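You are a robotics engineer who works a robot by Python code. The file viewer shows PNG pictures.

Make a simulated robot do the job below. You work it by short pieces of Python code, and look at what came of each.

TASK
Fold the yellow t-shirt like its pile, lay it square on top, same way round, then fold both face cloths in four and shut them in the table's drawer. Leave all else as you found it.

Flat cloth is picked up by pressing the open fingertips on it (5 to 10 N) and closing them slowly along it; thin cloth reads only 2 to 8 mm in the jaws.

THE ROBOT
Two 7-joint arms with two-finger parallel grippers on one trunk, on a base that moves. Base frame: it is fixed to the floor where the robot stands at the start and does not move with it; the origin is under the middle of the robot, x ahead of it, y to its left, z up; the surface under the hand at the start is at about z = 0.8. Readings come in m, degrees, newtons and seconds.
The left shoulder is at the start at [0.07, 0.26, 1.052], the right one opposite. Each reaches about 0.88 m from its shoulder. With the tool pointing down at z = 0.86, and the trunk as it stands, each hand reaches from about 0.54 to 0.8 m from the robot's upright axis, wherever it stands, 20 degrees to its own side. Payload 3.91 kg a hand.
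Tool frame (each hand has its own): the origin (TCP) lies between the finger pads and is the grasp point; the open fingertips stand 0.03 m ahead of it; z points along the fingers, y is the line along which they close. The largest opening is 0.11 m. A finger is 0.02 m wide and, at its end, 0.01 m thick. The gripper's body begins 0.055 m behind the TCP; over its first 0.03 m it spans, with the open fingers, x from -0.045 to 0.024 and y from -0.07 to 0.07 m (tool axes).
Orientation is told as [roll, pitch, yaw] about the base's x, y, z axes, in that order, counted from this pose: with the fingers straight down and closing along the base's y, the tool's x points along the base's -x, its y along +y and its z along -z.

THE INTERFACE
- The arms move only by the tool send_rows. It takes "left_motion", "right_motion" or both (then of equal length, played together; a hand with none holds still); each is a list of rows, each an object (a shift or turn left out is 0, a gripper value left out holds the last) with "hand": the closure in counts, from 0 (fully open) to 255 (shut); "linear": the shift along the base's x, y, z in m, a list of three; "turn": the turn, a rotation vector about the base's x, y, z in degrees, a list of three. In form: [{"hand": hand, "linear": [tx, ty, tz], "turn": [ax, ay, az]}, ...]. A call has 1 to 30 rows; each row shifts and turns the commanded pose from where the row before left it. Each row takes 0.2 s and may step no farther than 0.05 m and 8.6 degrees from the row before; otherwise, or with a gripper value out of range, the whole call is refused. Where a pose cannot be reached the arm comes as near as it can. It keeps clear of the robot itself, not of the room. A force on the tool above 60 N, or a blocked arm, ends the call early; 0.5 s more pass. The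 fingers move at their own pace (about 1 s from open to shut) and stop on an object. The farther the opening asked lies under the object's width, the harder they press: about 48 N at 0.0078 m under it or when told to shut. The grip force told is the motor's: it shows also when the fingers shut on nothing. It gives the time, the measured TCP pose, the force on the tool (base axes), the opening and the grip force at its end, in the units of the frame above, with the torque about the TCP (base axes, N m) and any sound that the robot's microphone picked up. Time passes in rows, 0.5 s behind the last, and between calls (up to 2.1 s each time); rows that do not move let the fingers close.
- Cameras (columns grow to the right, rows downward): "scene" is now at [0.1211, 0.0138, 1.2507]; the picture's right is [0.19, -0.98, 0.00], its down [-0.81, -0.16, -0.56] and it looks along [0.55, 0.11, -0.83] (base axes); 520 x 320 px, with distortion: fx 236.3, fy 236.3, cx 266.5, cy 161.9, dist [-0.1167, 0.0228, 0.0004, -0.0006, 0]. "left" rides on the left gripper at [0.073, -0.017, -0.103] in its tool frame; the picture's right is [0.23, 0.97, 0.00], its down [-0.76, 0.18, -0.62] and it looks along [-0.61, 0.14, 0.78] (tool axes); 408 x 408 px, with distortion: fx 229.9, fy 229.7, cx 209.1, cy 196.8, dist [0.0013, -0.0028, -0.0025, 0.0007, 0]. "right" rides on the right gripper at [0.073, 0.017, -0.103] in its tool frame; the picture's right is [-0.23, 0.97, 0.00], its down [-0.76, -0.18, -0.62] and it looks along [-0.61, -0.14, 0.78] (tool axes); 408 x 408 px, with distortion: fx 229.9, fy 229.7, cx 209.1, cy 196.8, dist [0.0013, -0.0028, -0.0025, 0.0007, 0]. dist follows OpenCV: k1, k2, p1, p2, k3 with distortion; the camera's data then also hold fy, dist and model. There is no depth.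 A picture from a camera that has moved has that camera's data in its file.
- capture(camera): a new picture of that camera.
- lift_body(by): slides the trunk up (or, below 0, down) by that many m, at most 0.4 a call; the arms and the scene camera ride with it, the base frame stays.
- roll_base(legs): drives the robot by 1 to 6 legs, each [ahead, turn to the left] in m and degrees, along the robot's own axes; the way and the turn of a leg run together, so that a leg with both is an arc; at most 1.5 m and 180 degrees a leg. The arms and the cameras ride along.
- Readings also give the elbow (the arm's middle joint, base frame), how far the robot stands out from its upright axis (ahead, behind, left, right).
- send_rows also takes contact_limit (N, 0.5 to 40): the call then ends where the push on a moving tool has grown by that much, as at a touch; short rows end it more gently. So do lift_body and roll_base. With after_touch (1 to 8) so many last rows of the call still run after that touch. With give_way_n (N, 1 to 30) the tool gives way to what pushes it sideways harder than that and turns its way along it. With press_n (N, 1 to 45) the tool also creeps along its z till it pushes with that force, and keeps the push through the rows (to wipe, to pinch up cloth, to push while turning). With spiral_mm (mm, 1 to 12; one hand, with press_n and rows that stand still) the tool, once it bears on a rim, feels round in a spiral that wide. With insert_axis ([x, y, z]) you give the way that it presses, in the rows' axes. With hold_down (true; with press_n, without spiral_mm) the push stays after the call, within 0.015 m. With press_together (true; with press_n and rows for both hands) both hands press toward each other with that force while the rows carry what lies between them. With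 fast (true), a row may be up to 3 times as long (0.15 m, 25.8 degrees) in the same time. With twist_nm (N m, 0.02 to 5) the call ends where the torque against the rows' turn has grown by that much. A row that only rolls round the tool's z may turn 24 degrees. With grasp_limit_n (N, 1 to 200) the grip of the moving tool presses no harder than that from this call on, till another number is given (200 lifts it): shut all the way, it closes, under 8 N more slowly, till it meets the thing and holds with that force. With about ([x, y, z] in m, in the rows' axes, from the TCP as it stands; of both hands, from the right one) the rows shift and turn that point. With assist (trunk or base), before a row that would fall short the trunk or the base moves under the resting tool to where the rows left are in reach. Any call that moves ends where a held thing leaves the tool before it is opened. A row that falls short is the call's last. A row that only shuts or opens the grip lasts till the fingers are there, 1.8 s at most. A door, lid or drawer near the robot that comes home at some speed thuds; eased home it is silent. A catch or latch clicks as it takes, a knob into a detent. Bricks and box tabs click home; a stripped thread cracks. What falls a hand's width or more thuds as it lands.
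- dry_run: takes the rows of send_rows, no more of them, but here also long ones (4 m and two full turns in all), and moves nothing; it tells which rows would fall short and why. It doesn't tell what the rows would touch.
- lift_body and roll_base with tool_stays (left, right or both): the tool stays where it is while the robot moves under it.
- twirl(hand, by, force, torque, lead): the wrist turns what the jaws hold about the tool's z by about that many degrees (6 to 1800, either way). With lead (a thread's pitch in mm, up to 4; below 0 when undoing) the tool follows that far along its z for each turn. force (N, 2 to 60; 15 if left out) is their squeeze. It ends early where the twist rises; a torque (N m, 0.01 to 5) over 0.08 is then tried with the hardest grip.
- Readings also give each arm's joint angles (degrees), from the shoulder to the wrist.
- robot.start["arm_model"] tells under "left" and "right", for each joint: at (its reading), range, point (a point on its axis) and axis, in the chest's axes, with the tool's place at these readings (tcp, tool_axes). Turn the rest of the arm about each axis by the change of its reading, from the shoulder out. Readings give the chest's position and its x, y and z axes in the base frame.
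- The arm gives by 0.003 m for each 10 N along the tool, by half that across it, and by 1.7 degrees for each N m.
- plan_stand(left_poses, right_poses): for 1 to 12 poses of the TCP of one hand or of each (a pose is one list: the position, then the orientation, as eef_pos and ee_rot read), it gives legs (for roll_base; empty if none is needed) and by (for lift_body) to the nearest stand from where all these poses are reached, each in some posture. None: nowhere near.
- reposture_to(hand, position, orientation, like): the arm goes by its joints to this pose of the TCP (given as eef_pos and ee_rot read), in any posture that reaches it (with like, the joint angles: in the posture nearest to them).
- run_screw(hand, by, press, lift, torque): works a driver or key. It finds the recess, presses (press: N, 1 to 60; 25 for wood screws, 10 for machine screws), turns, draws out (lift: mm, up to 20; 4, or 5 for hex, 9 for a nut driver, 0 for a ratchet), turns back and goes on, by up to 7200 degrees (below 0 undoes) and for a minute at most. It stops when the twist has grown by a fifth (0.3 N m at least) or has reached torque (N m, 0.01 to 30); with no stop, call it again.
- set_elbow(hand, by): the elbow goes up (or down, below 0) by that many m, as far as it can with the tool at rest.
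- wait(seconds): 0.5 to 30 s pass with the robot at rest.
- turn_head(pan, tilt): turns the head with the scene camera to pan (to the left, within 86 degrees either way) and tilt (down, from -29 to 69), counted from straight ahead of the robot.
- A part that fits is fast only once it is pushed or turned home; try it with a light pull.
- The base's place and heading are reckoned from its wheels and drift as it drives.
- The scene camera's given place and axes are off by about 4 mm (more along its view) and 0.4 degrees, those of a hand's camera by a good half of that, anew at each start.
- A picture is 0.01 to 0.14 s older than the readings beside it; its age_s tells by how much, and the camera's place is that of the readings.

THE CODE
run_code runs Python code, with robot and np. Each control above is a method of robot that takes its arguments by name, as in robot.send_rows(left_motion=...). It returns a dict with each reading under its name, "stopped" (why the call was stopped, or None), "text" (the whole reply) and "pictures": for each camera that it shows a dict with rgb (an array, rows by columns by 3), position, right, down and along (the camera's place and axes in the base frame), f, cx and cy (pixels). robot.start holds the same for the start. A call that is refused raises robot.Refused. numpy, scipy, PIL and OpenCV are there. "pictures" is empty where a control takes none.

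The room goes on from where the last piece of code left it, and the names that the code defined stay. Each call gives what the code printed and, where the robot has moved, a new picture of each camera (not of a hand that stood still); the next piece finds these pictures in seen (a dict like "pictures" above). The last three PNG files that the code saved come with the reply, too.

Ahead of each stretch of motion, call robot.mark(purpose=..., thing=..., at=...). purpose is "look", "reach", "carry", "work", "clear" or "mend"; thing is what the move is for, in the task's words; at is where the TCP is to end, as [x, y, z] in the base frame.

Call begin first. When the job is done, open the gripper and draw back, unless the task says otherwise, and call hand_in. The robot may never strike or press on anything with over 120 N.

Request:
begin()

```text
The code runs in /workdir/runs/start0.
clock: 0.0
left_eef_pos: [0.5103, 0.3744, 0.9339]
left_ee_rot: [0.0, 0.0, 0.0]
left_contact_force: [0.0, 0.0, 0.0]
left_torque: [0.0, 0.0, 0.0]
left_gripper_width: 0.11
left_grasp_force: 0.0
left_joint angles: [131.4, 42.8, -129.1, 102.4, -75.3, 26.6, 142.8]
left_elbow: [0.3039, 0.499, 1.232]
right_eef_pos: [0.3791, -0.0766, 0.9398]
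right_ee_rot: [0.0, 0.0, 0.0]
right_contact_force: [0.0, 0.0, 0.0]
right_torque: [0.0, 0.0, 0.0]
right_gripper_width: 0.11
right_grasp_force: 0.0
right_joint angles: [141.0, 7.1, -121.5, 126.7, -41.7, 28.1, -152.6]
right_elbow: [0.321, -0.281, 1.337]
trunk travel left (down, up): [-0.562, 0.378]
robot x, y, heading: [0.0013, 0.0009, -0.1]
stands out: [0.56, 0.28, 0.58, 0.36]
chest position: [0.0002, 0.0002, 1.0524]
chest axes: [[1.0, 0.0, -0.0002], [0.0, 1.0, -0.0002], [0.0002, 0.0002, 1.0]]
head pan, tilt: [10.9, 55.6]
at 0 s; pictures: scene, right, left
```

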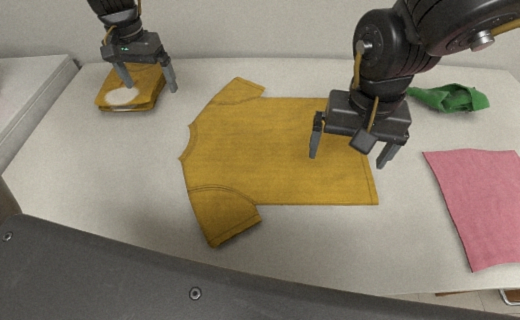

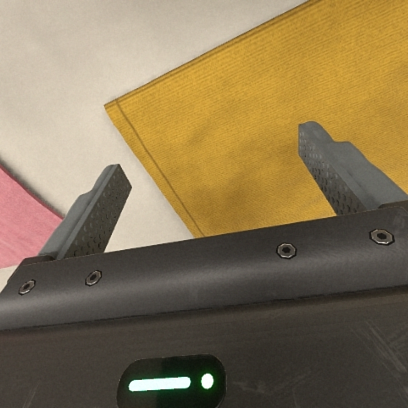

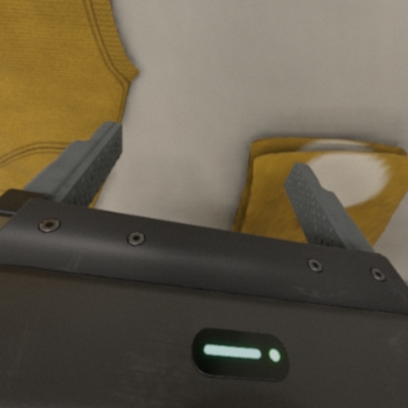

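```python
import cv2, json
from PIL import Image
s=robot.start
print(s.keys())
for k,v in s['pictures'].items():
    print(k,{a:(b if a!='rgb' else b.shape) for a,b in v.items()})
print(s['arm_model'])
def save(p,name,sc=3,crop=None):
    im=p['rgb'] if isinstance(p,dict) else p
    if crop: im=im[crop[1]:crop[3],crop[0]:crop[2]]
    Image.fromarray(cv2.resize(im,None,fx=sc,fy=sc,interpolation=cv2.INTER_CUBIC)).save(name)
save(s['pictures']['scene'],'a.png',3)
save(s['pictures']['left'],'b.png',2)
import os; print(os.listdir('.'))
```

```text
dict_keys(['stopped', 'text', 'clock', 'left_eef_pos', 'left_ee_rot', 'left_contact_force', 'left_torque', 'left_gripper_width', 'left_grasp_force', 'left_joint angles', 'left_elbow', 'right_eef_pos', 'right_ee_rot', 'right_contact_force', 'right_torque', 'right_gripper_width', 'right_grasp_force', 'right_joint angles', 'right_elbow', 'trunk travel left (down, up)', 'robot x, y, heading', 'stands out', 'chest position', 'chest axes', 'head pan, tilt', 'pictures', 'arm_model'])
scene {'position': array([0.1211, 0.0138, 1.2507]), 'right': array([ 1.888e-01, -9.820e-01,  1.000e-04]), 'down': array([-0.8106, -0.1559, -0.5644]), 'along': array([ 0.5543,  0.1065, -0.8255]), 'f': 236.3, 'cx': 266.5, 'cy': 161.9, 'fy': 236.3, 'dist': array([-0.1167,  0.0228,  0.0004, -0.0006,  0.    ]), 'model': 'radial', 'age_s': 0.093, 'rgb': (320, 520, 3)}
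right {'position': array([ 0.3059, -0.06  ,  1.0432]), 'right': array([ 2.268e-01,  9.739e-01, -8.000e-04]), 'down': array([ 0.7633, -0.1773,  0.6213]), 'along': array([ 0.6049, -0.1416, -0.7836]), 'f': 229.9, 'cx': 209.1, 'cy': 196.8, 'fy': 229.7, 'dist': array([ 0.0013, -0.0028, -0.0025,  0.0007,  0.    ]), 'model': 'radial', 'age_s': 0.075, 'rgb': (408, 408, 3)}
left {'position': array([0.4382, 0.3579, 1.0373]), 'right': array([-2.282e-01,  9.736e-01,  3.000e-04]), 'down': array([0.7631, 0.1787, 0.6211]), 'along': array([ 0.6047,  0.142 , -0.7838]), 'f': 229.9, 'cx': 209.1, 'cy': 196.8, 'fy': 229.7, 'dist': array([ 0.0013, -0.0028, -0.0025,  0.0007,  0.    ]), 'model': 'radial', 'age_s': 0.064, 'rgb': (408, 408, 3)}
{'left': {'at': [131.37, 42.77, -129.12, 102.36, -75.33, 26.59, 142.8], 'range': [[-66.0, 170.0], [-23.0, 147.0], [-147.0, 147.0], [2.0, 144.0], [-84.0, 84.0], [-115.0, 115.0], [-172.0, 172.0]], 'point': [[0.0698, 0.1876, 0.0001], [0.0698, 0.26, 0.0001], [0.1324, 0.3371, 0.0552], [0.3035, 0.4992, 0.1799], [0.4824, 0.3532, 0.1412], [0.51, 0.3742, 0.0719], [0.51, 0.3742, 0.0169]], 'axis': [[0.0, -1.0, -0.0002], [-0.661, -0.0001, 0.7504], [-0.5509, -0.679, -0.4853], [0.1913, 0.4634, -0.8653], [-0.7119, -0.5414, -0.4473], [-0.6052, 0.7961, -0.0002], [0.0002, 0.0004, 1.0]], 'slides': [False, False, False, False, False, False, False], 'tcp': [0.5099, 0.3741, -0.1181], 'tool_axes': [[-1.0, -0.0007, 0.0002], [-0.0007, 1.0, -0.0004], [-0.0002, -0.0004, -1.0]]}, 'right': {'at': [141.0, 7.1, -121.51, 126.69, -41.68, 28.11, -152.58], 'range': [[-66.0, 170.0], [-23.0, 147.0], [-147.0, 147.0], [2.0, 144.0], [-84.0, 84.0], [-115.0, 115.0], [-172.0, 172.0]], 'point': [[0.0698, -0.1879, 0.0001], [0.0698, -0.2603, 0.0], [0.1407, -0.2744, 0.0876], [0.3208, -0.2809, 0.2842],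 [0.3464, -0.0937, 0.146], [0.3788, -0.0769, 0.0776], [0.3788, -0.0769, 0.0226]], 'axis': [[0.0, -1.0, -0.0002], [0.7772, 0.0001, -0.6293], [0.6244, -0.1238, 0.7712], [-0.6219, 0.5186, 0.5868], [0.7831, 0.4062, 0.4709], [-0.4606, 0.8876, 0.0002], [-0.0004, 0.0, -1.0]], 'slides': [False, False, False, False, False, False, False], 'tcp': [0.3787, -0.0769, -0.1124], 'tool_axes': [[-1.0, 0.0, 0.0004], [0.0, 1.0, 0.0], [-0.0004, 0.0, -1.0]]}}
['now.json', '.link', '.new', 'a.png', '.mark', '.shown', 'printed.txt', 'pics', 'b.png']
at 0 s; pictures: a.png, b.png
```

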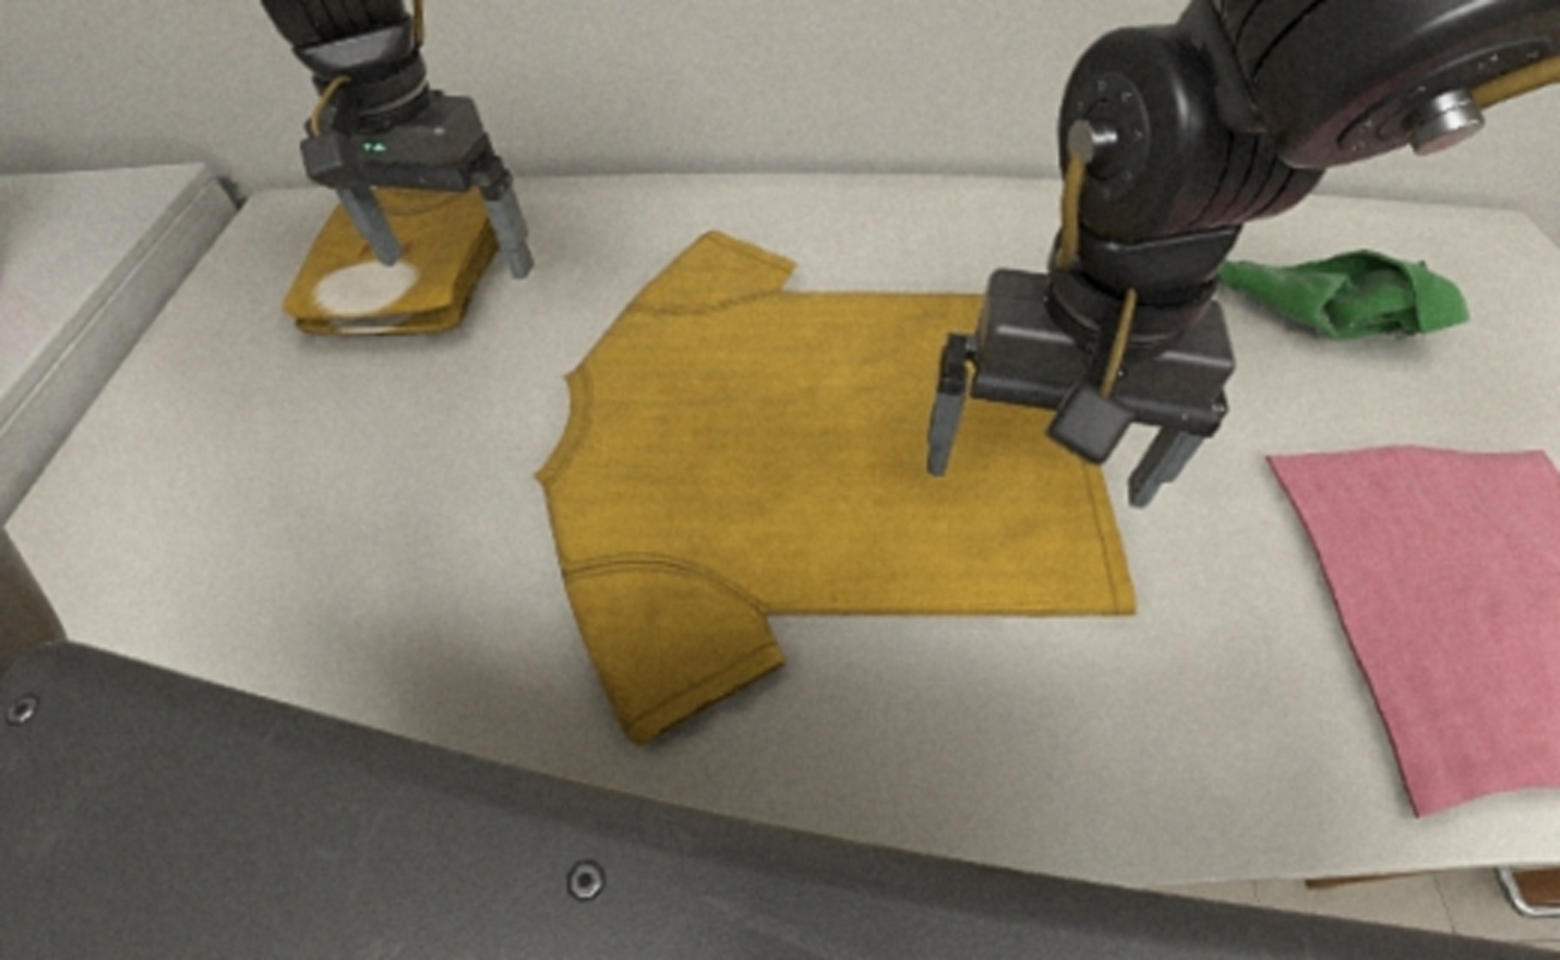

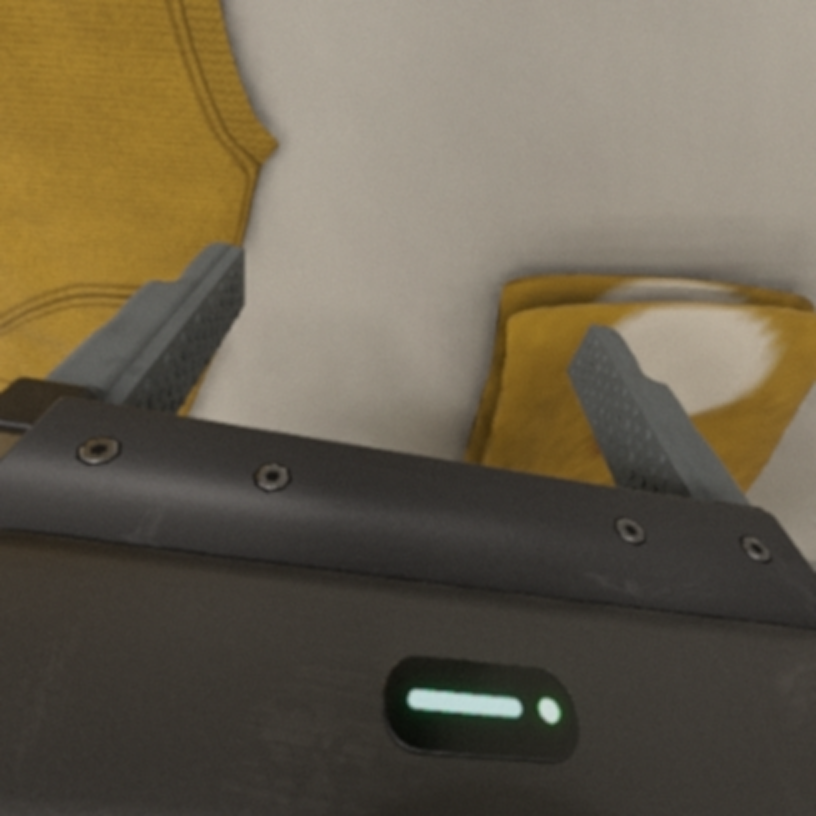

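```python
def Kd(p):
    K=np.array([[p['f'],0,p['cx']],[0,p.get('fy',p['f']),p['cy']],[0,0,1.]])
    return K,np.array(p.get('dist',np.zeros(5)),float)
def Rm(p):
    R=np.array([p['right'],p['down'],p['along']],float)
    U,S,Vt=np.linalg.svd(R); return U@Vt
def ray(p,u,v):
    K,d=Kd(p)
    n=cv2.undistortPointsIter(np.array([[[u,v]]],float),K,d,None,None,(3,100,1e-9))[0,0]
    r=Rm(p).T@np.array([n[0],n[1],1]); return r/np.linalg.norm(r)
def hit(p,u,v,z=0.8):
    r=ray(p,u,v); c=np.array(p['position']); return c+r*(z-c[2])/r[2]
def proj(p,P):
    P=np.atleast_2d(np.array(P,float)); K,d=Kd(p)
    Q=(P-p['position'])@Rm(p).T
    x=Q[:,0]/Q[:,2]; y=Q[:,1]/Q[:,2]; r2=x*x+y*y
    k=1+d[0]*r2+d[1]*r2**2+d[4]*r2**3
    xd=x*k+2*d[2]*x*y+d[3]*(r2+2*x*x); yd=y*k+d[2]*(r2+2*y*y)+2*d[3]*x*y
    uv=np.stack([K[0,0]*xd+K[0,2],K[1,1]*yd+K[1,2]],1)
    uv[(Q[:,2]<=0.01)|(r2>3.2)]=-1000
    return uv
def tri(obs):
    A=np.zeros((3,3));b=np.zeros(3)
    for p,u,v in obs:
        r=ray(p,u,v);M=np.eye(3)-np.outer(r,r);A+=M;b+=M@np.array(p['position'])
    X=np.linalg.solve(A,b)
    return X,[np.round(proj(p,X)[0]-[u,v],1) for p,u,v in obs]
def top(p,name=None,xr=(0.1,0.85),yr=(-0.75,0.75),z=0.8,res=0.001,grid=0.05,pts=None,gain=1):
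    xs=np.arange(xr[1],xr[0],-res); ys=np.arange(yr[1],yr[0],-res)
    X,Y=np.meshgrid(xs,ys,indexing='ij')
    uv=proj(p,np.stack([X.ravel(),Y.ravel(),np.full(X.size,z)],1)).astype(np.float32)
    im=cv2.remap(p['rgb'],uv[:,0].reshape(X.shape),uv[:,1].reshape(X.shape),cv2.INTER_CUBIC)
    im=np.clip(im.astype(float)*gain,0,255).astype(np.uint8)
    if grid:
        ov=im.copy()
        for x in np.arange(np.ceil(xr[0]/grid)*grid,xr[1],grid):
            r=int(round((xr[1]-x)/res)); cv2.line(ov,(0,r),(im.shape[1],r),(0,0,255),1); cv2.putText(im,'%.2f'%x,(2,r-2),0,0.4,(255,0,0),1); cv2.putText(ov,'%.2f'%x,(2,r-2),0,0.4,(255,0,0),1)
        for y in np.arange(np.ceil(yr[0]/grid)*grid,yr[1],grid):
            c=int(round((yr[1]-y)/res)); cv2.line(ov,(c,0),(c,im.shape[0]),(0,0,255),1); cv2.putText(im,'%.2f'%y,(c+2,12),0,0.4,(255,0,0),1); cv2.putText(ov,'%.2f'%y,(c+2,12),0,0.4,(255,0,0),1)
        im=cv2.addWeighted(im,0.75,ov,0.25,0)
    if pts is not None:
        for q in pts: cv2.circle(im,(int(round((yr[1]-q[1])/res)),int(round((xr[1]-q[0])/res))),4,(255,0,0),1)
    if name: Image.fromarray(im).save(name)
    return im
S0=s['pictures']
top(S0['scene'],'a.png')
# table height by triangulation
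print(tri([(S0['scene'],1136/3-.33,613/3-.33),(S0['right'],104,105)]))
print(tri([(S0['scene'],565/3-.33,376/3-.33),(S0['left'],139,73)]))
print(tri([(S0['scene'],283/3-.33,308/3-.33),(S0['left'],407,156)]))
save(S0['scene'],'b.png',8,(80,45,190,125))
```

```text
(array([ 0.34728541, -0.16838206,  0.82791841]), [array([-0.3,  0.1]), array([-0.5,  0.3])])
(array([0.49907523, 0.30109981, 0.79603025]), [array([-1.2,  1.2]), array([-3.1,  3.6])])
(array([0.49659454, 0.56240261, 0.8467912 ]), [array([0.7, 0.2]), array([2.3, 0.3])])
at 0 s; pictures: a.png, b.png
```

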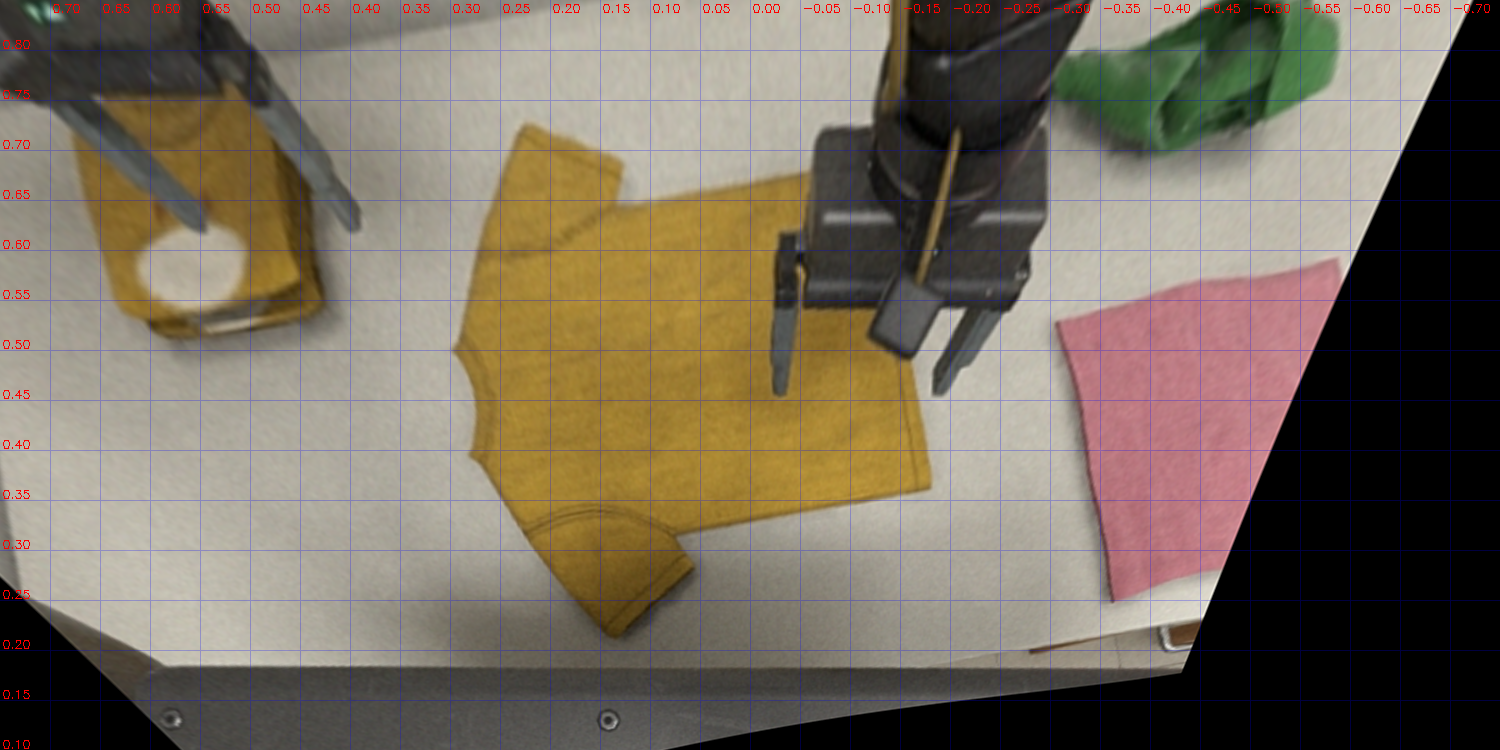

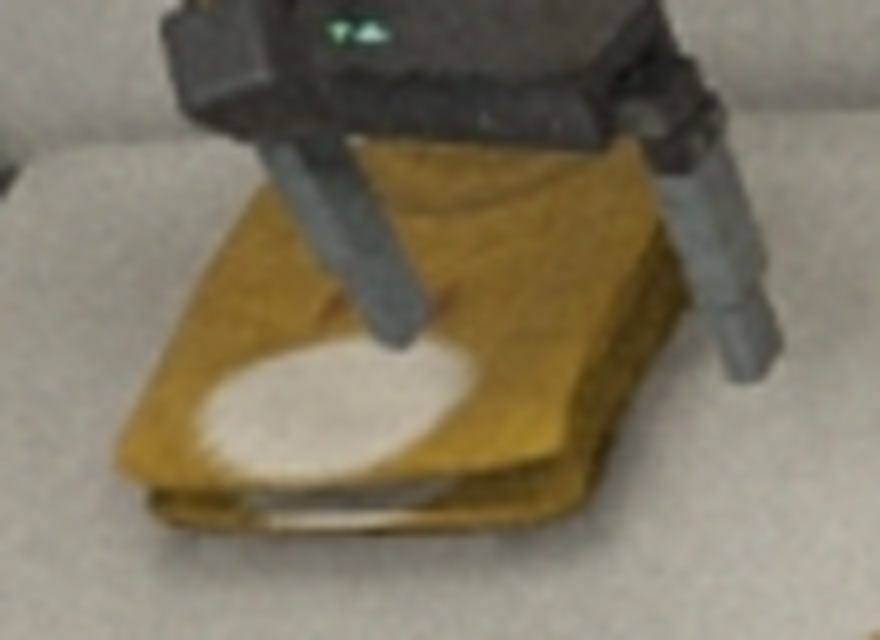

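```python
robot.mark(purpose="look",thing="face cloths and the table's drawer",at=[0.379,-0.077,0.94])
r=robot.turn_head(pan=-50,tilt=58)
print(r['text'])
P1=robot.capture(camera='scene')['pictures']['scene']
save(P1,'a.png',3)
```

```text
clock: 1.7
left_eef_pos: [0.5103, 0.3744, 0.9339]
left_ee_rot: [0.0, 0.0, 0.0]
left_contact_force: [0.0, 0.1, 0.1]
left_torque: [-0.01, -0.01, 0.0]
left_gripper_width: 0.11
left_grasp_force: 0.2
left_joint angles: [131.4, 42.8, -129.1, 102.4, -75.3, 26.6, 142.8]
left_elbow: [0.3039, 0.499, 1.232]
right_eef_pos: [0.3791, -0.0766, 0.9398]
right_ee_rot: [0.0, 0.0, 0.0]
right_contact_force: [0.1, 0.0, 0.0]
right_torque: [-0.01, 0.0, -0.01]
right_gripper_width: 0.11
right_grasp_force: 0.1
right_joint angles: [141.0, 7.1, -121.5, 126.7, -41.7, 28.1, -152.6]
right_elbow: [0.321, -0.281, 1.337]
trunk travel left (down, up): [-0.562, 0.378]
robot x, y, heading: [0.0013, 0.0009, -0.1]
stands out: [0.56, 0.28, 0.58, 0.36]
chest position: [0.0002, 0.0002, 1.0524]
chest axes: [[1.0, 0.0, -0.0002], [0.0, 1.0, -0.0001], [0.0002, 0.0001, 1.0]]
head pan, tilt: [-50.0, 58.0]
at 2 s; pictures: scene, a.png
```

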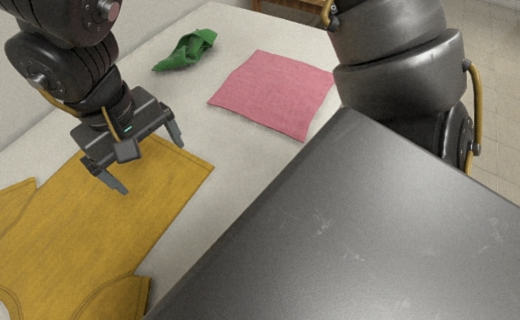

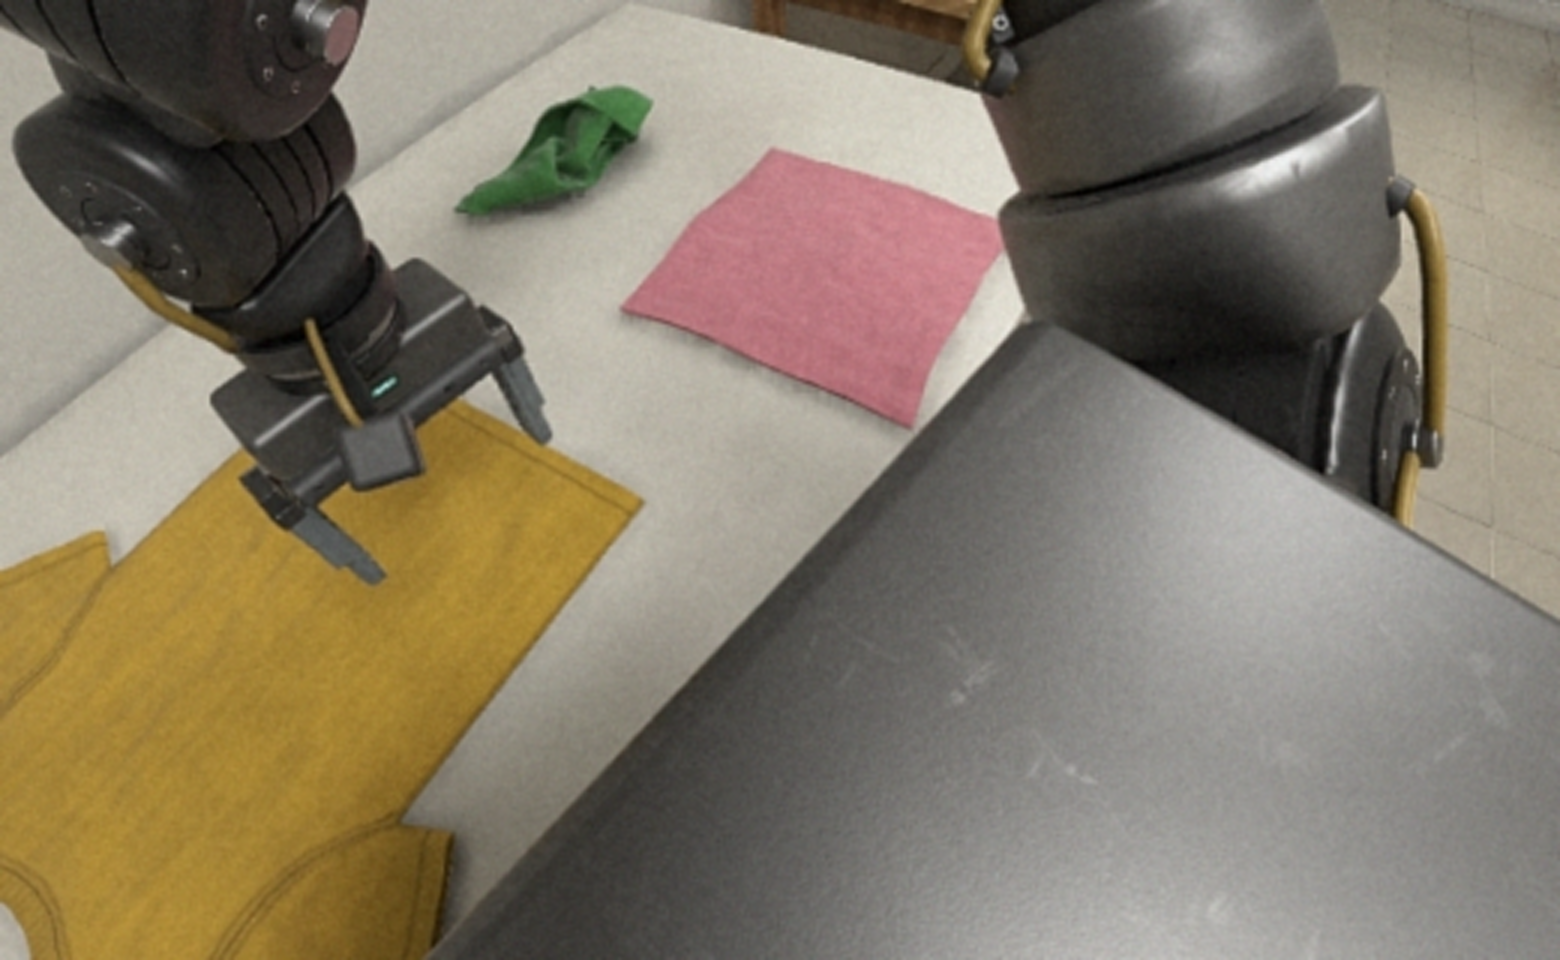

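```python
top(P1,'b.png',xr=(0.1,1.05),yr=(-1.0,0.3))
robot.mark(purpose="look",thing="the pile of t-shirts",at=[0.51,0.374,0.934])
r=robot.turn_head(pan=42,tilt=42)
P2=robot.capture(camera='scene')['pictures']['scene']
save(P2,'a.png',3)
print(P2['position'])
```

```text
[0.1132 0.0567 1.2695]
at 4 s; pictures: scene, b.png, a.png
```

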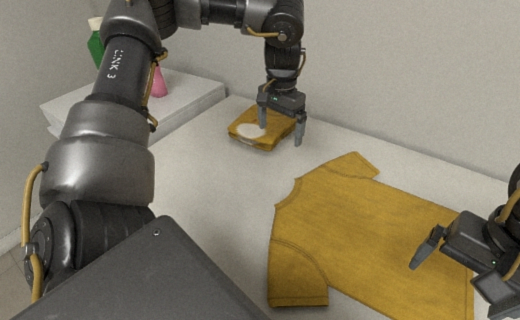

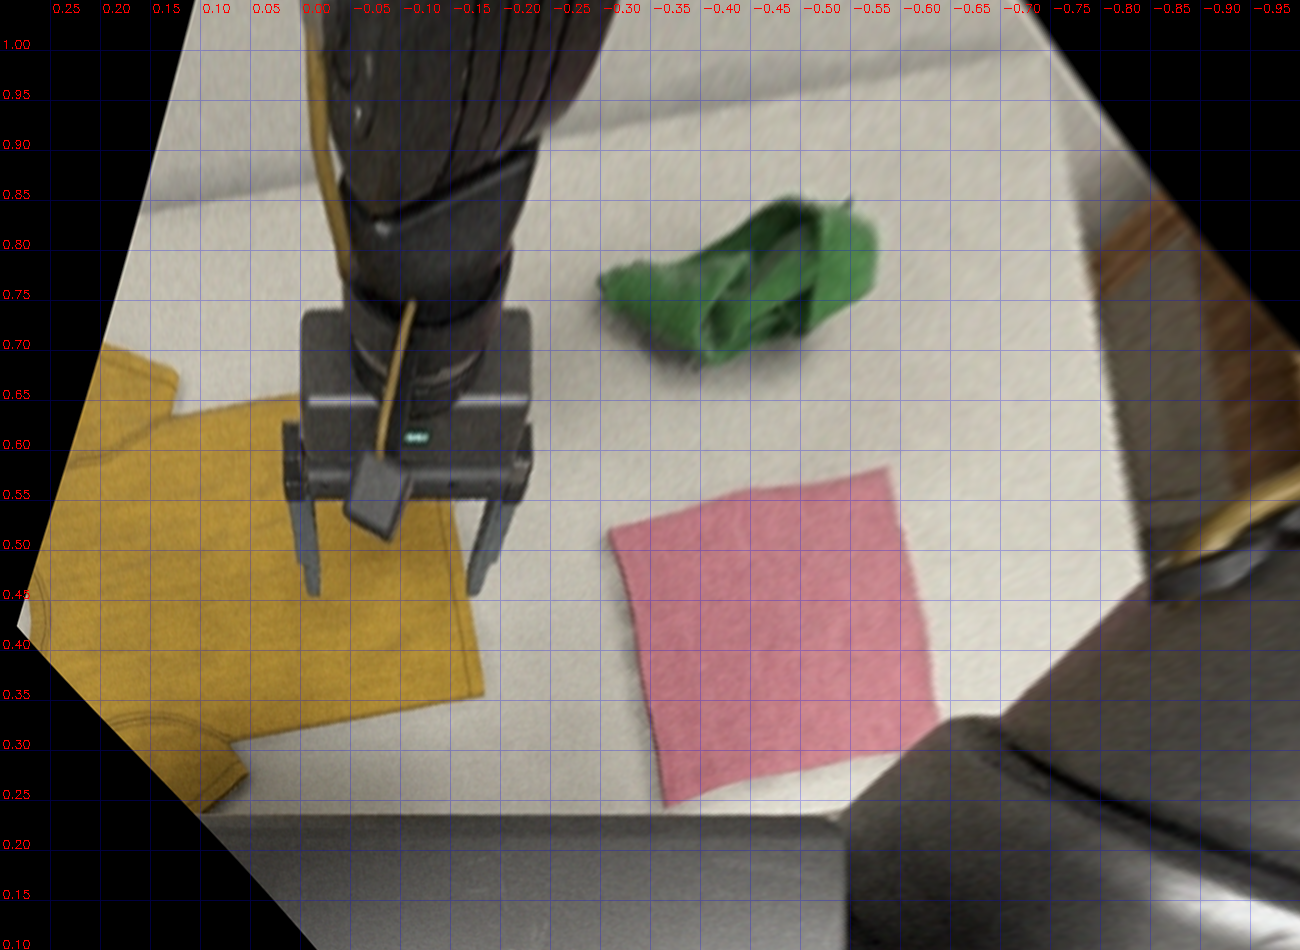

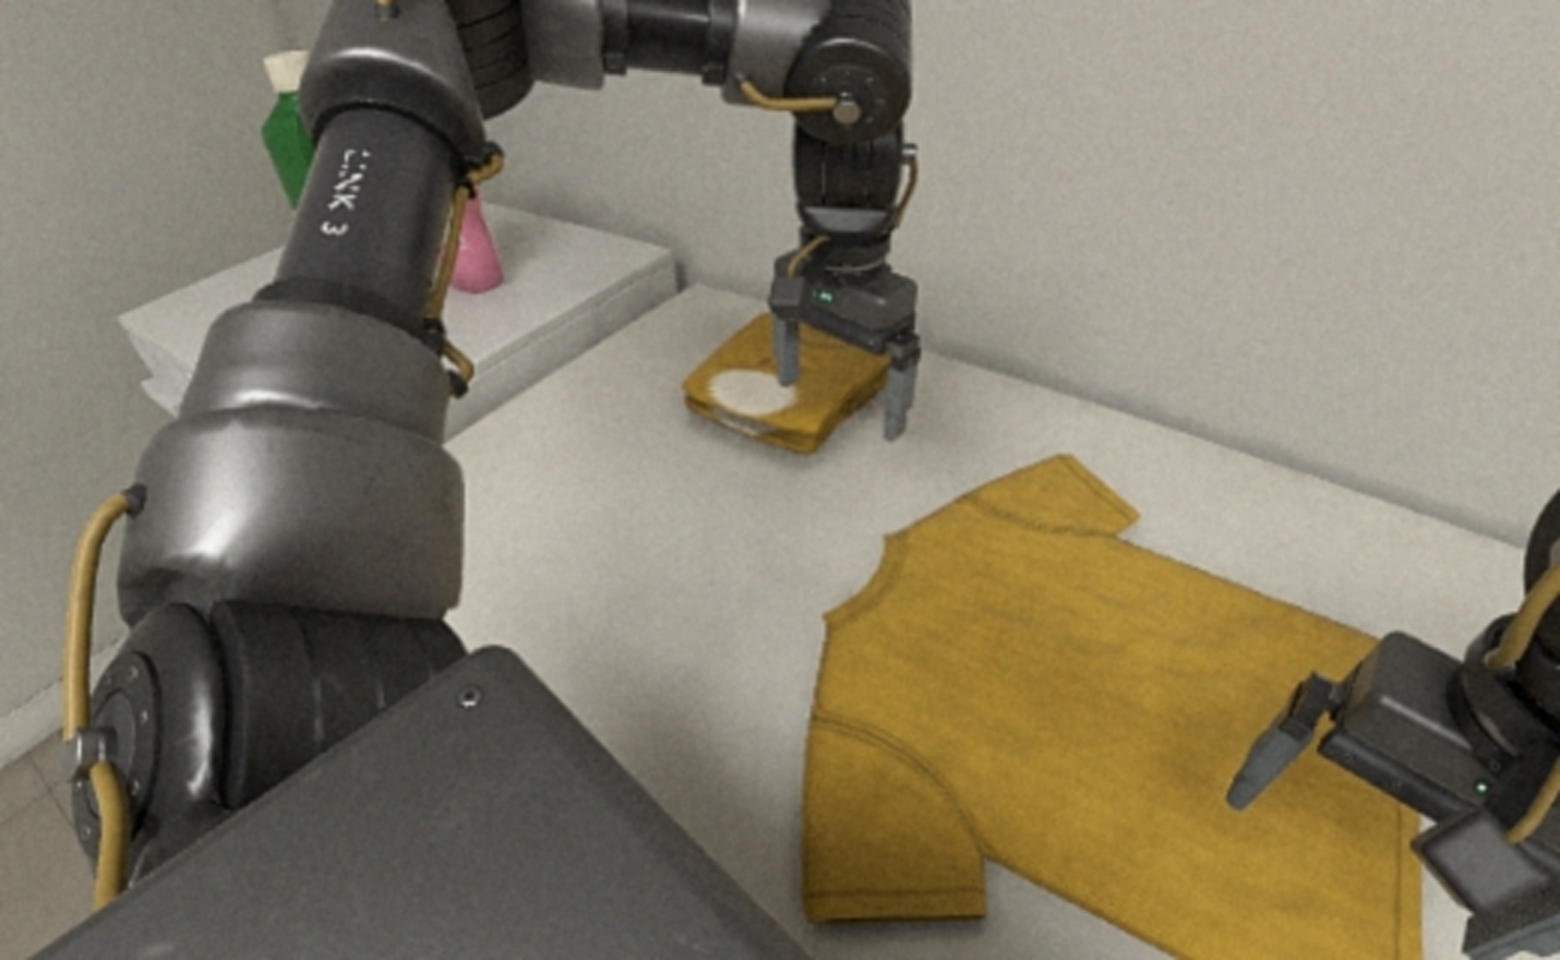

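```python
from scipy.spatial.transform import Rotation as Rot
from scipy.optimize import least_squares
AM=s['arm_model']
def fk(h,q):
    m=AM[h]; R=np.eye(3); t=np.zeros(3); pts=[]
    for i in range(7):
        p=np.array(m['point'][i]); pts.append(R@p+t)
        Ri=Rot.from_rotvec(np.array(m['axis'][i])*np.radians(q[i]-m['at'][i])).as_matrix()
        t=R@(p-Ri@p)+t; R=R@Ri
    return R@np.array(m['tcp'])+t, R@np.array(m['tool_axes']).T, np.array(pts)
R0=np.diag([-1.,1,-1])
def Rof(rpy): return Rot.from_euler('xyz',rpy,degrees=True).as_matrix()@R0
def ik(h,p,R,q0=None,n=6):
    m=AM[h]; lo,hi=np.array(m['range']).T; lo=lo+2;hi=hi-2
    best=None; rng=np.random.default_rng(0)
    for k in range(n):
        q=np.array(q0 if q0 is not None else m['at'],float) if k==0 else rng.uniform(lo,hi)
        q=np.clip(q,lo+.1,hi-.1); qq=q.copy()
        def f(q):
            a,b,_=fk(h,q); return np.r_[a-p,0.2*Rot.from_matrix(b@R.T).as_rotvec(),1e-5*(q-qq)]
        r=least_squares(f,q,bounds=(lo,hi),max_nfev=60); e=np.linalg.norm(r.fun[:6])
        if best is None or e<best[0]: best=(e,r.x)
        if e<1e-3: break
    return best
print(fk('left',s['left_joint angles'])[:2])
TH=np.radians(10.6)
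def topT(p,name=None,ur=(0.1,0.9),vr=(-0.95,0.7),z=0.8,res=0.001,grid=0.05,pts=None,gain=1):
    q=dict(p); Rz=Rot.from_euler('z',-TH).as_matrix()
    for k in ['position','right','down','along']: q[k]=Rz@np.array(p[k])
    return top(q,name,ur,vr,z,res,grid,pts,gain)
a=topT(P2,None,(0.5,0.9),(0.2,0.6),0.845,0.0005)
b=topT(S0['scene'],None,(0.5,0.9),(0.2,0.6),0.845,0.0005)
Image.fromarray(np.hstack([a,b])).save('a.png')
a=topT(S0['left'],None,(0.5,0.9),(0.2,0.6),0.845,0.0005)
b=topT(S0['left'],None,(0.5,0.9),(0.2,0.6),0.83,0.0005)
Image.fromarray(np.hstack([a,b])).save('b.png')
# averaged picture of the pile
ims=[robot.capture(camera='scene')['pictures']['scene']['rgb'].astype(float) for i in range(6)]
save(np.mean(ims,0).astype(np.uint8),'c.png',10,(215,90,320,165))
```

```text
(array([ 0.50984434,  0.37392663, -0.11791004]), array([[-1.00000019e+00, -8.43261269e-05,  3.81324170e-04],
       [-8.48957321e-05,  9.99999498e-01, -1.28305767e-03],
       [-3.81495620e-04, -1.28323021e-03, -9.99999204e-01]]))
at 4 s; pictures: a.png, b.png, c.png
```

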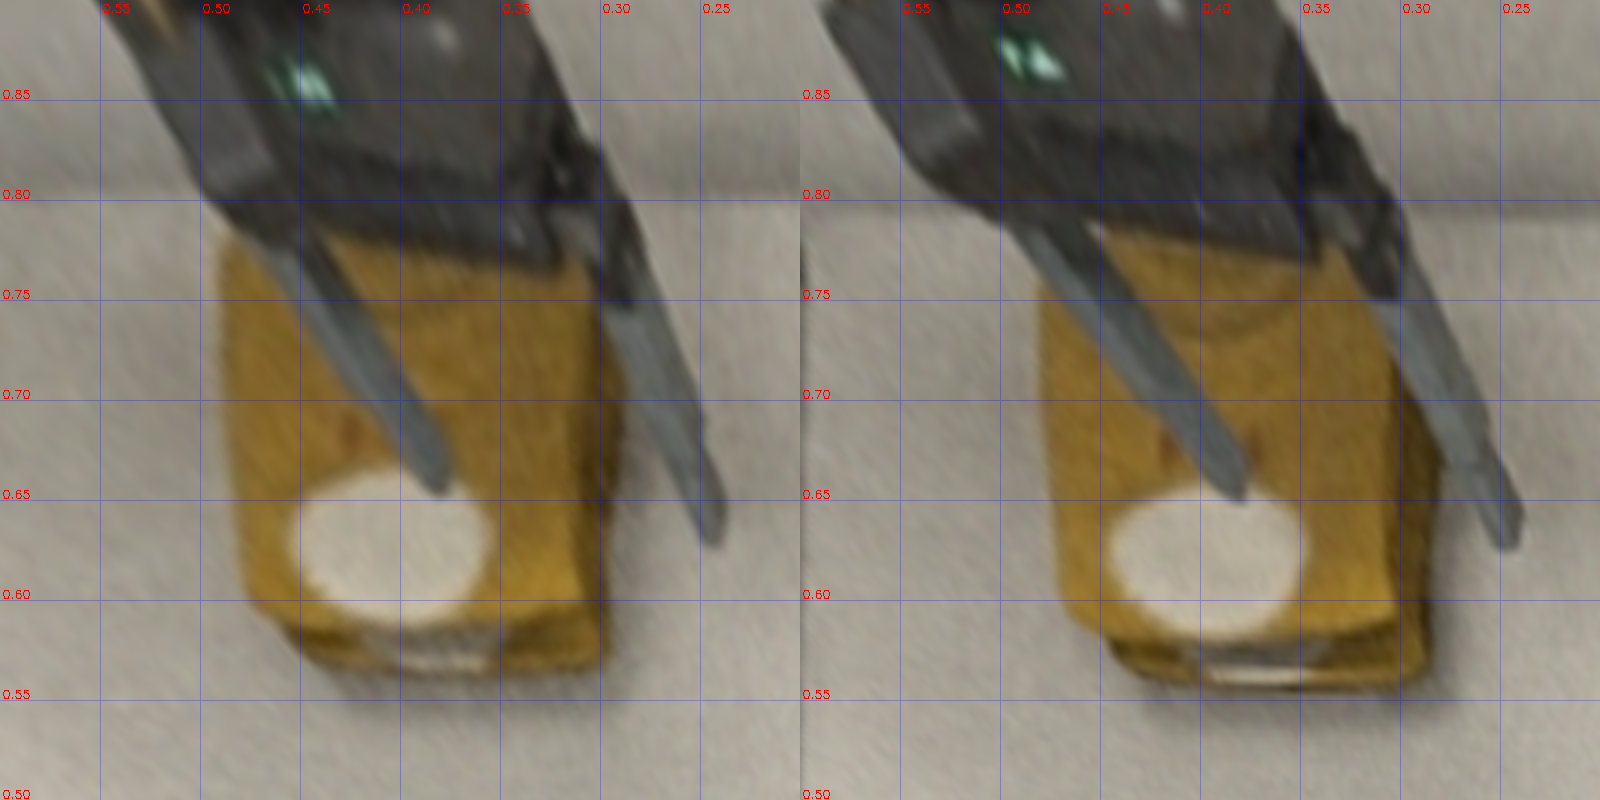

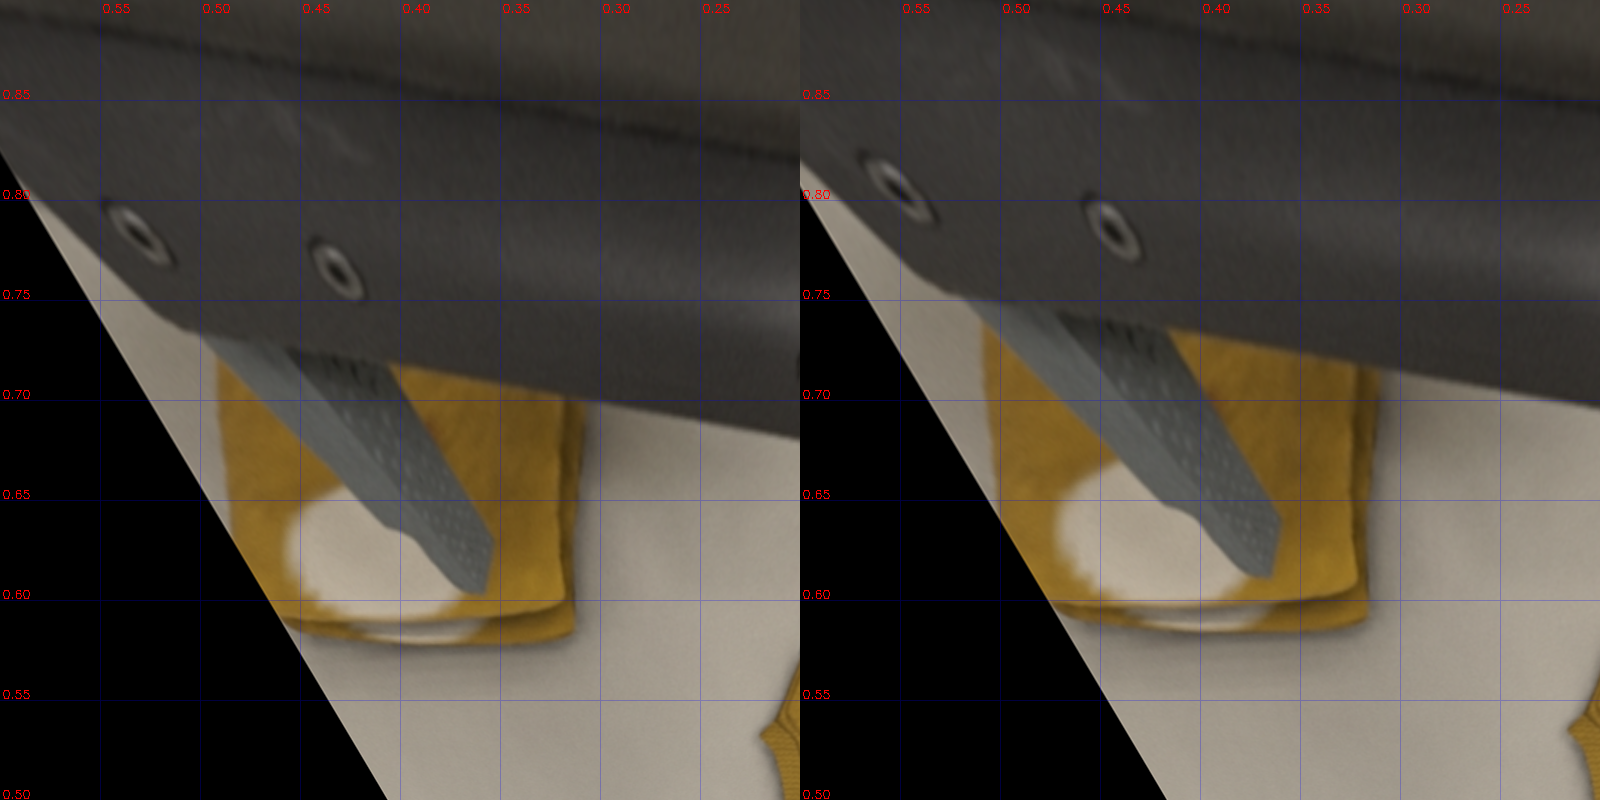

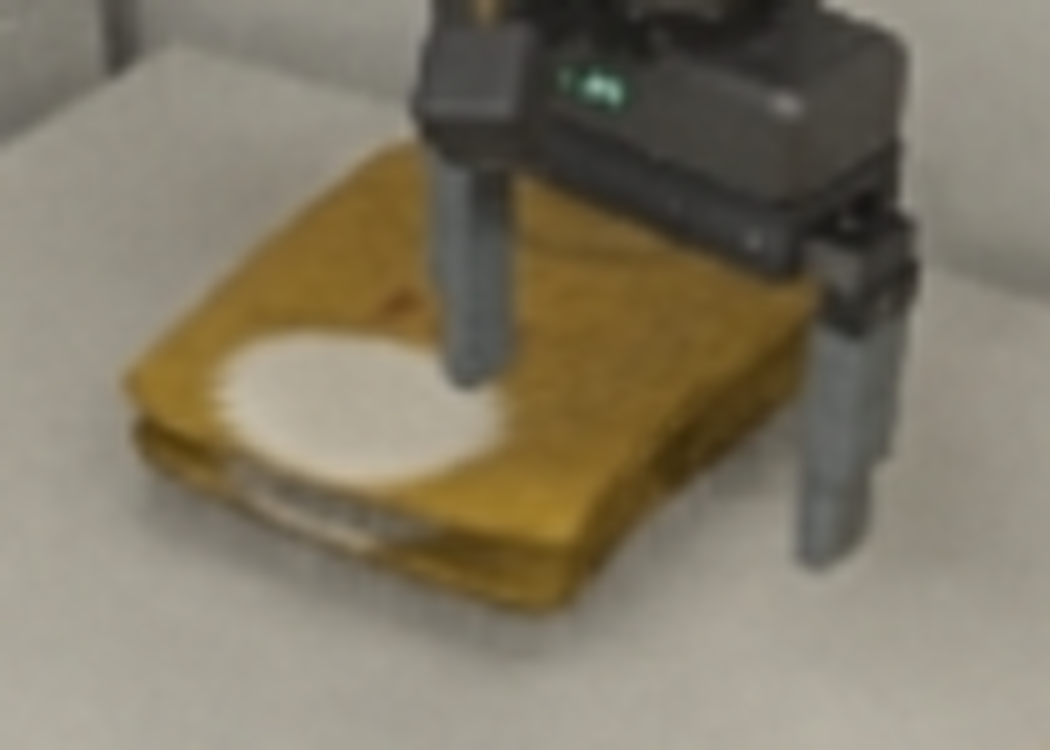

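```python
import time
t=time.time()
for H in [1.052,1.15,1.25,1.35]:
    print('H',H)
    for y in [0.0,0.15,0.25,0.4]:
        line=''
        for x in [0.2,0.25,0.3,0.35,0.4,0.5,0.6,0.7,0.75,0.8]:
            e,q=ik('left',np.array([x,y,0.83-H]),Rof([0,0,0]),n=2)
            line+=' %4d'%(e*1000)
        print(' y',y,line)
print(time.time()-t)
d=robot.dry_run(left_motion=[{"linear":[-0.2,-0.2,-0.1]}])
print(d['text'])
```

```text
H 1.052
 y 0.0   181  154  127  100   73   19    0   22   50   80
 y 0.15   142  117   96   83   58    7    0    0   28   58
 y 0.25   122   90   62   44   28    0    0    0   24   53
 y 0.4    80   50   19    0    0    0    0    5   33   62
H 1.15
 y 0.0   148  130  109   85   60    8    0   25   55   85
 y 0.15   108   89   77   65   44    0    0    0   30   61
 y 0.25    91   64   42   32   16    0    0    0   25   56
 y 0.4    45   26    0    0    0    0    0    4   33   64
H 1.25
 y 0.0   102   90   74   54   33    0    0   39   69  101
 y 0.15    63   61   52   36   18    0    0   12   43   75
 y 0.25    35   27   22    9    0    0    0    5   36   69
 y 0.4     0    0    0    0    0    0    0   13   44   76
H 1.35
 y 0.0    50   41   27   11    0    0    8   64   95  119
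 y 0.15    31   23   12    0    0    0    0   35   67  100
 y 0.25     4    0    0    0    0    0    0   28   60   94
 y 0.4     0    0    0    0    0    0    0   36   68  102
7.355336904525757
left hand would fall short: row 1 (row 1: joint 7 at its end (1 is at the shoulder); short by 0.171 m and 0.0 degrees; the last pose is in reach with the trunk moved by 0.1 m; with assist the robot looks for a place from which the rows are in reach)
at 4 s; pictures: scene
```

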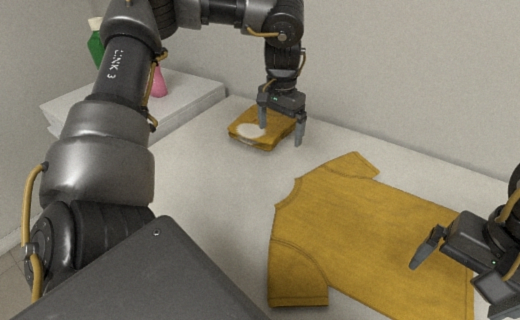

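```python
def rodr(a,t):
    K=np.array([[0,-a[2],a[1]],[a[2],0,-a[0]],[-a[1],a[0],0]]); return np.eye(3)+np.sin(t)*K+(1-np.cos(t))*K@K
MM={h:dict(P=np.array(AM[h]['point']),A=np.array(AM[h]['axis'])/np.linalg.norm(AM[h]['axis'],axis=1)[:,None],at=np.array(AM[h]['at']),lo=np.array(AM[h]['range'])[:,0],hi=np.array(AM[h]['range'])[:,1],tcp=np.array(AM[h]['tcp']),T=np.array(AM[h]['tool_axes']).T) for h in ['left','right']}
def fkJ(h,q):
    m=MM[h]; R=np.eye(3); t=np.zeros(3); P=np.zeros((7,3));A=np.zeros((7,3))
    for i in range(7):
        p=m['P'][i]; P[i]=R@p+t; A[i]=R@m['A'][i]
        Ri=rodr(m['A'][i],np.radians(q[i]-m['at'][i])); t=R@(p-Ri@p)+t; R=R@Ri
    x=R@m['tcp']+t
    return x,R@m['T'],np.vstack([np.cross(A,x-P).T,0.2*A.T])*np.pi/180,P
def ik(h,p,R,q0=None,n=4,mg=3):
    m=MM[h]; lo=m['lo']+mg; hi=m['hi']-mg; best=None; rng=np.random.default_rng(1)
    for k in range(n):
        q=np.array(q0 if q0 is not None else m['at'],float)
        if k>0: q=q+rng.normal(0,25,7); q[6]=rng.uniform(-170,170)
        q=np.clip(q,lo,hi)
        for it in range(60):
            x,Rq,J,P=fkJ(h,q); e=np.r_[p-x,0.2*cv2.Rodrigues(R@Rq.T)[0].ravel()]
            if np.linalg.norm(e)<3e-4: break
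            fr=np.ones(7)
            for _ in range(3):
                Jf=J*fr; dq=Jf.T@np.linalg.solve(Jf@Jf.T+2e-7*np.eye(6),e)
                bad=((q<=lo)&(dq<0))|((q>=hi)&(dq>0))
                if not bad.any(): break
                fr[bad]=0
            dq*=min(1,15/np.abs(dq).max()); q=np.clip(q+dq,lo,hi)
        e=np.linalg.norm(e)
        if best is None or e<best[0]: best=(e,q)
        if e<1e-3: break
    return best
t=time.time()
xs=[0.2,0.25,0.3,0.35,0.4,0.5,0.6,0.7,0.75,0.8]
for H in [1.052,1.2,1.35]:
  for yaw in [0,-90,90]:
    print('H',H,'yaw',yaw,xs)
    for y in [0.0,0.15,0.3]:
        line=''
        for x in xs:
            e,q=ik('left',np.array([x,y,0.83-H]),Rof([0,0,yaw]),n=3)
            line+=' %4d(%4d)'%(e*1000,q[6])
        print(' y %.2f'%y,line)
print(time.time()-t)
```

```text
H 1.052 yaw 0 [0.2, 0.25, 0.3, 0.35, 0.4, 0.5, 0.6, 0.7, 0.75, 0.8]
 y 0.00   171( 169)  157( 169)  130( 169)  103( 169)   76( 169)   22( 169)    0( 163)   23( 153)   51( 151)   86( 163)
 y 0.15   147( 169)  121( 169)  100( 169)   85( 169)   60( 169)   10( 169)    0( 158)    0( 135)   31( 131)   62( 135)
 y 0.30   116( 169)   82( 169)   49( 169)   25( 169)   11( 169)    0( 159)    0( 144)    0( 125)   27( 116)   58( 132)
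H 1.052 yaw -90 [0.2, 0.25, 0.3, 0.35, 0.4, 0.5, 0.6, 0.7, 0.75, 0.8]
 y 0.00     5( 159)    0( 148)    0( 137)    0( 126)    0( 115)    0(  97)    0(  80)   23(  63)   51(  61)   86(  65)
 y 0.15    88( 130)   59( 123)   28( 118)    0( 118)    0( 106)    0(  88)    0(  73)    0(  46)   31(  41)   62(  58)
 y 0.30   116(  80)   81(  84)   46(  86)   10(  88)    0(  84)    0(  70)    0(  58)    0(  37)   27(  26)   57(  43)
H 1.052 yaw 90 [0.2, 0.25, 0.3, 0.35, 0.4, 0.5, 0.6, 0.7, 0.75, 0.8]
 y 0.00     5( -20)    0( -32)    0( -42)    0( -52)    0( -62)    0( -79)    0( -92)   23(-116)   51(-118)   64( 109)
 y 0.15    88( -49)   59( -56)   28( -61)    0( -62)    0( -72)    0( -89)    0(-100)    0(-133)   31(-138)   36(  98)
 y 0.30   116( -99)   81( -95)   46( -93)   10( -91)    0( -95)    0(-107)    0(-118)    0(-142)    0( 112)   32(  86)
H 1.2 yaw 0 [0.2, 0.25, 0.3, 0.35, 0.4, 0.5, 0.6, 0.7, 0.75, 0.8]
 y 0.00   119( 169)  113( 169)   95( 169)   74( 169)   51( 169)    1( 169)    0( 160)   32( 153)   61( 151)   96( 160)
 y 0.15    88( 169)   75( 169)   69( 169)   54( 169)   34( 169)    0( 169)    0( 156)    5( 138)   38( 136)   70( 149)
 y 0.30    60( 169)   34( 169)   15( 169)    6( 169)    0( 166)    0( 155)    0( 143)    0( 126)   32( 133)   64( 127)
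H 1.2 yaw -90 [0.2, 0.25, 0.3, 0.35, 0.4, 0.5, 0.6, 0.7, 0.75, 0.8]
 y 0.00     2( 151)    0( 140)    0( 129)    0( 119)    0( 109)    0(  93)    0(  79)   32(  63)   61(  61)   96(  62)
 y 0.15    40( 136)   16( 127)    0( 121)    0( 109)    0(  99)    0(  84)    0(  72)    5(  48)   37(  44)   69(  60)
 y 0.30    60(  79)   33(  84)    3(  87)    0(  82)    0(  76)    0(  67)    0(  59)    0(  37)   32(  33)   64(  47)
H 1.2 yaw 90 [0.2, 0.25, 0.3, 0.35, 0.4, 0.5, 0.6, 0.7, 0.75, 0.8]
code7:27: RuntimeWarning: divide by zero encountered in scalar divide
  dq*=min(1,15/np.abs(dq).max()); q=np.clip(q+dq,lo,hi)
 y 0.00     2( -27)    0( -39)    0( -49)    0( -59)    0( -67)    0( -82)    0( -94)   11( 118)   45( 110)   81( 109)
 y 0.15    40( -43)   16( -52)    0( -59)    0( -70)    0( -79)    0( -92)    0(-102)    0( 147)   15(  99)   52(  98)
 y 0.30    60(-100)   33( -95)    3( -92)    0( -97)    0(-102)    0(-110)    0(-119)    0( 142)   10(  86)   48(  86)
H 1.35 yaw 0 [0.2, 0.25, 0.3, 0.35, 0.4, 0.5, 0.6, 0.7, 0.75, 0.8]
 y 0.00    51( 169)   42( 169)   30( 169)   13( 169)    0( 168)    0( 161)   10( 157)   68( 152)   97( 160)  129( 161)
 y 0.15    31( 169)   24( 169)   14( 169)    0( 169)    0( 169)    0( 161)    0( 148)   37( 148)   70( 141)  102( 151)
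 y 0.30     0( 158)    0( 158)    0( 157)    0( 155)    0( 153)    0( 146)    0( 137)   30( 129)   64( 139)   95( 142)
H 1.35 yaw -90 [0.2, 0.25, 0.3, 0.35, 0.4, 0.5, 0.6, 0.7, 0.75, 0.8]
 y 0.00     0( 129)    0( 119)    0( 111)    0( 103)    0(  97)    0(  85)   10(  67)   65(  70)   96(  70)  131(  71)
 y 0.15     0( 119)    0( 106)    0(  98)    0(  91)    0(  85)    0(  76)    0(  67)   38(  58)   69(  60)  104(  61)
 y 0.30     0(  68)    0(  68)    0(  68)    0(  66)    0(  65)    0(  61)    0(  55)   30(  47)   63(  43)   97(  52)
H 1.35 yaw 90 [0.2, 0.25, 0.3, 0.35, 0.4, 0.5, 0.6, 0.7, 0.75, 0.8]
 y 0.00     0( 169)    0( 169)    0( 169)    0( 169)    0( 169)    0( 169)    0( 155)   52( 111)   88( 110)  123( 109)
 y 0.15     0( 142)    0( 138)    0( 136)    0( 138)    0( 145)    0( 162)    0( 169)   24(  99)   58(  98)   95(  98)
 y 0.30     0(-111)    0(-110)    0(-110)    0(-111)    0(-113)    0(-117)    0( 169)   17(  86)   52(  86)   90(  86)
4.73256516456604
at 4 s; pictures: none, as the robot has not moved
```

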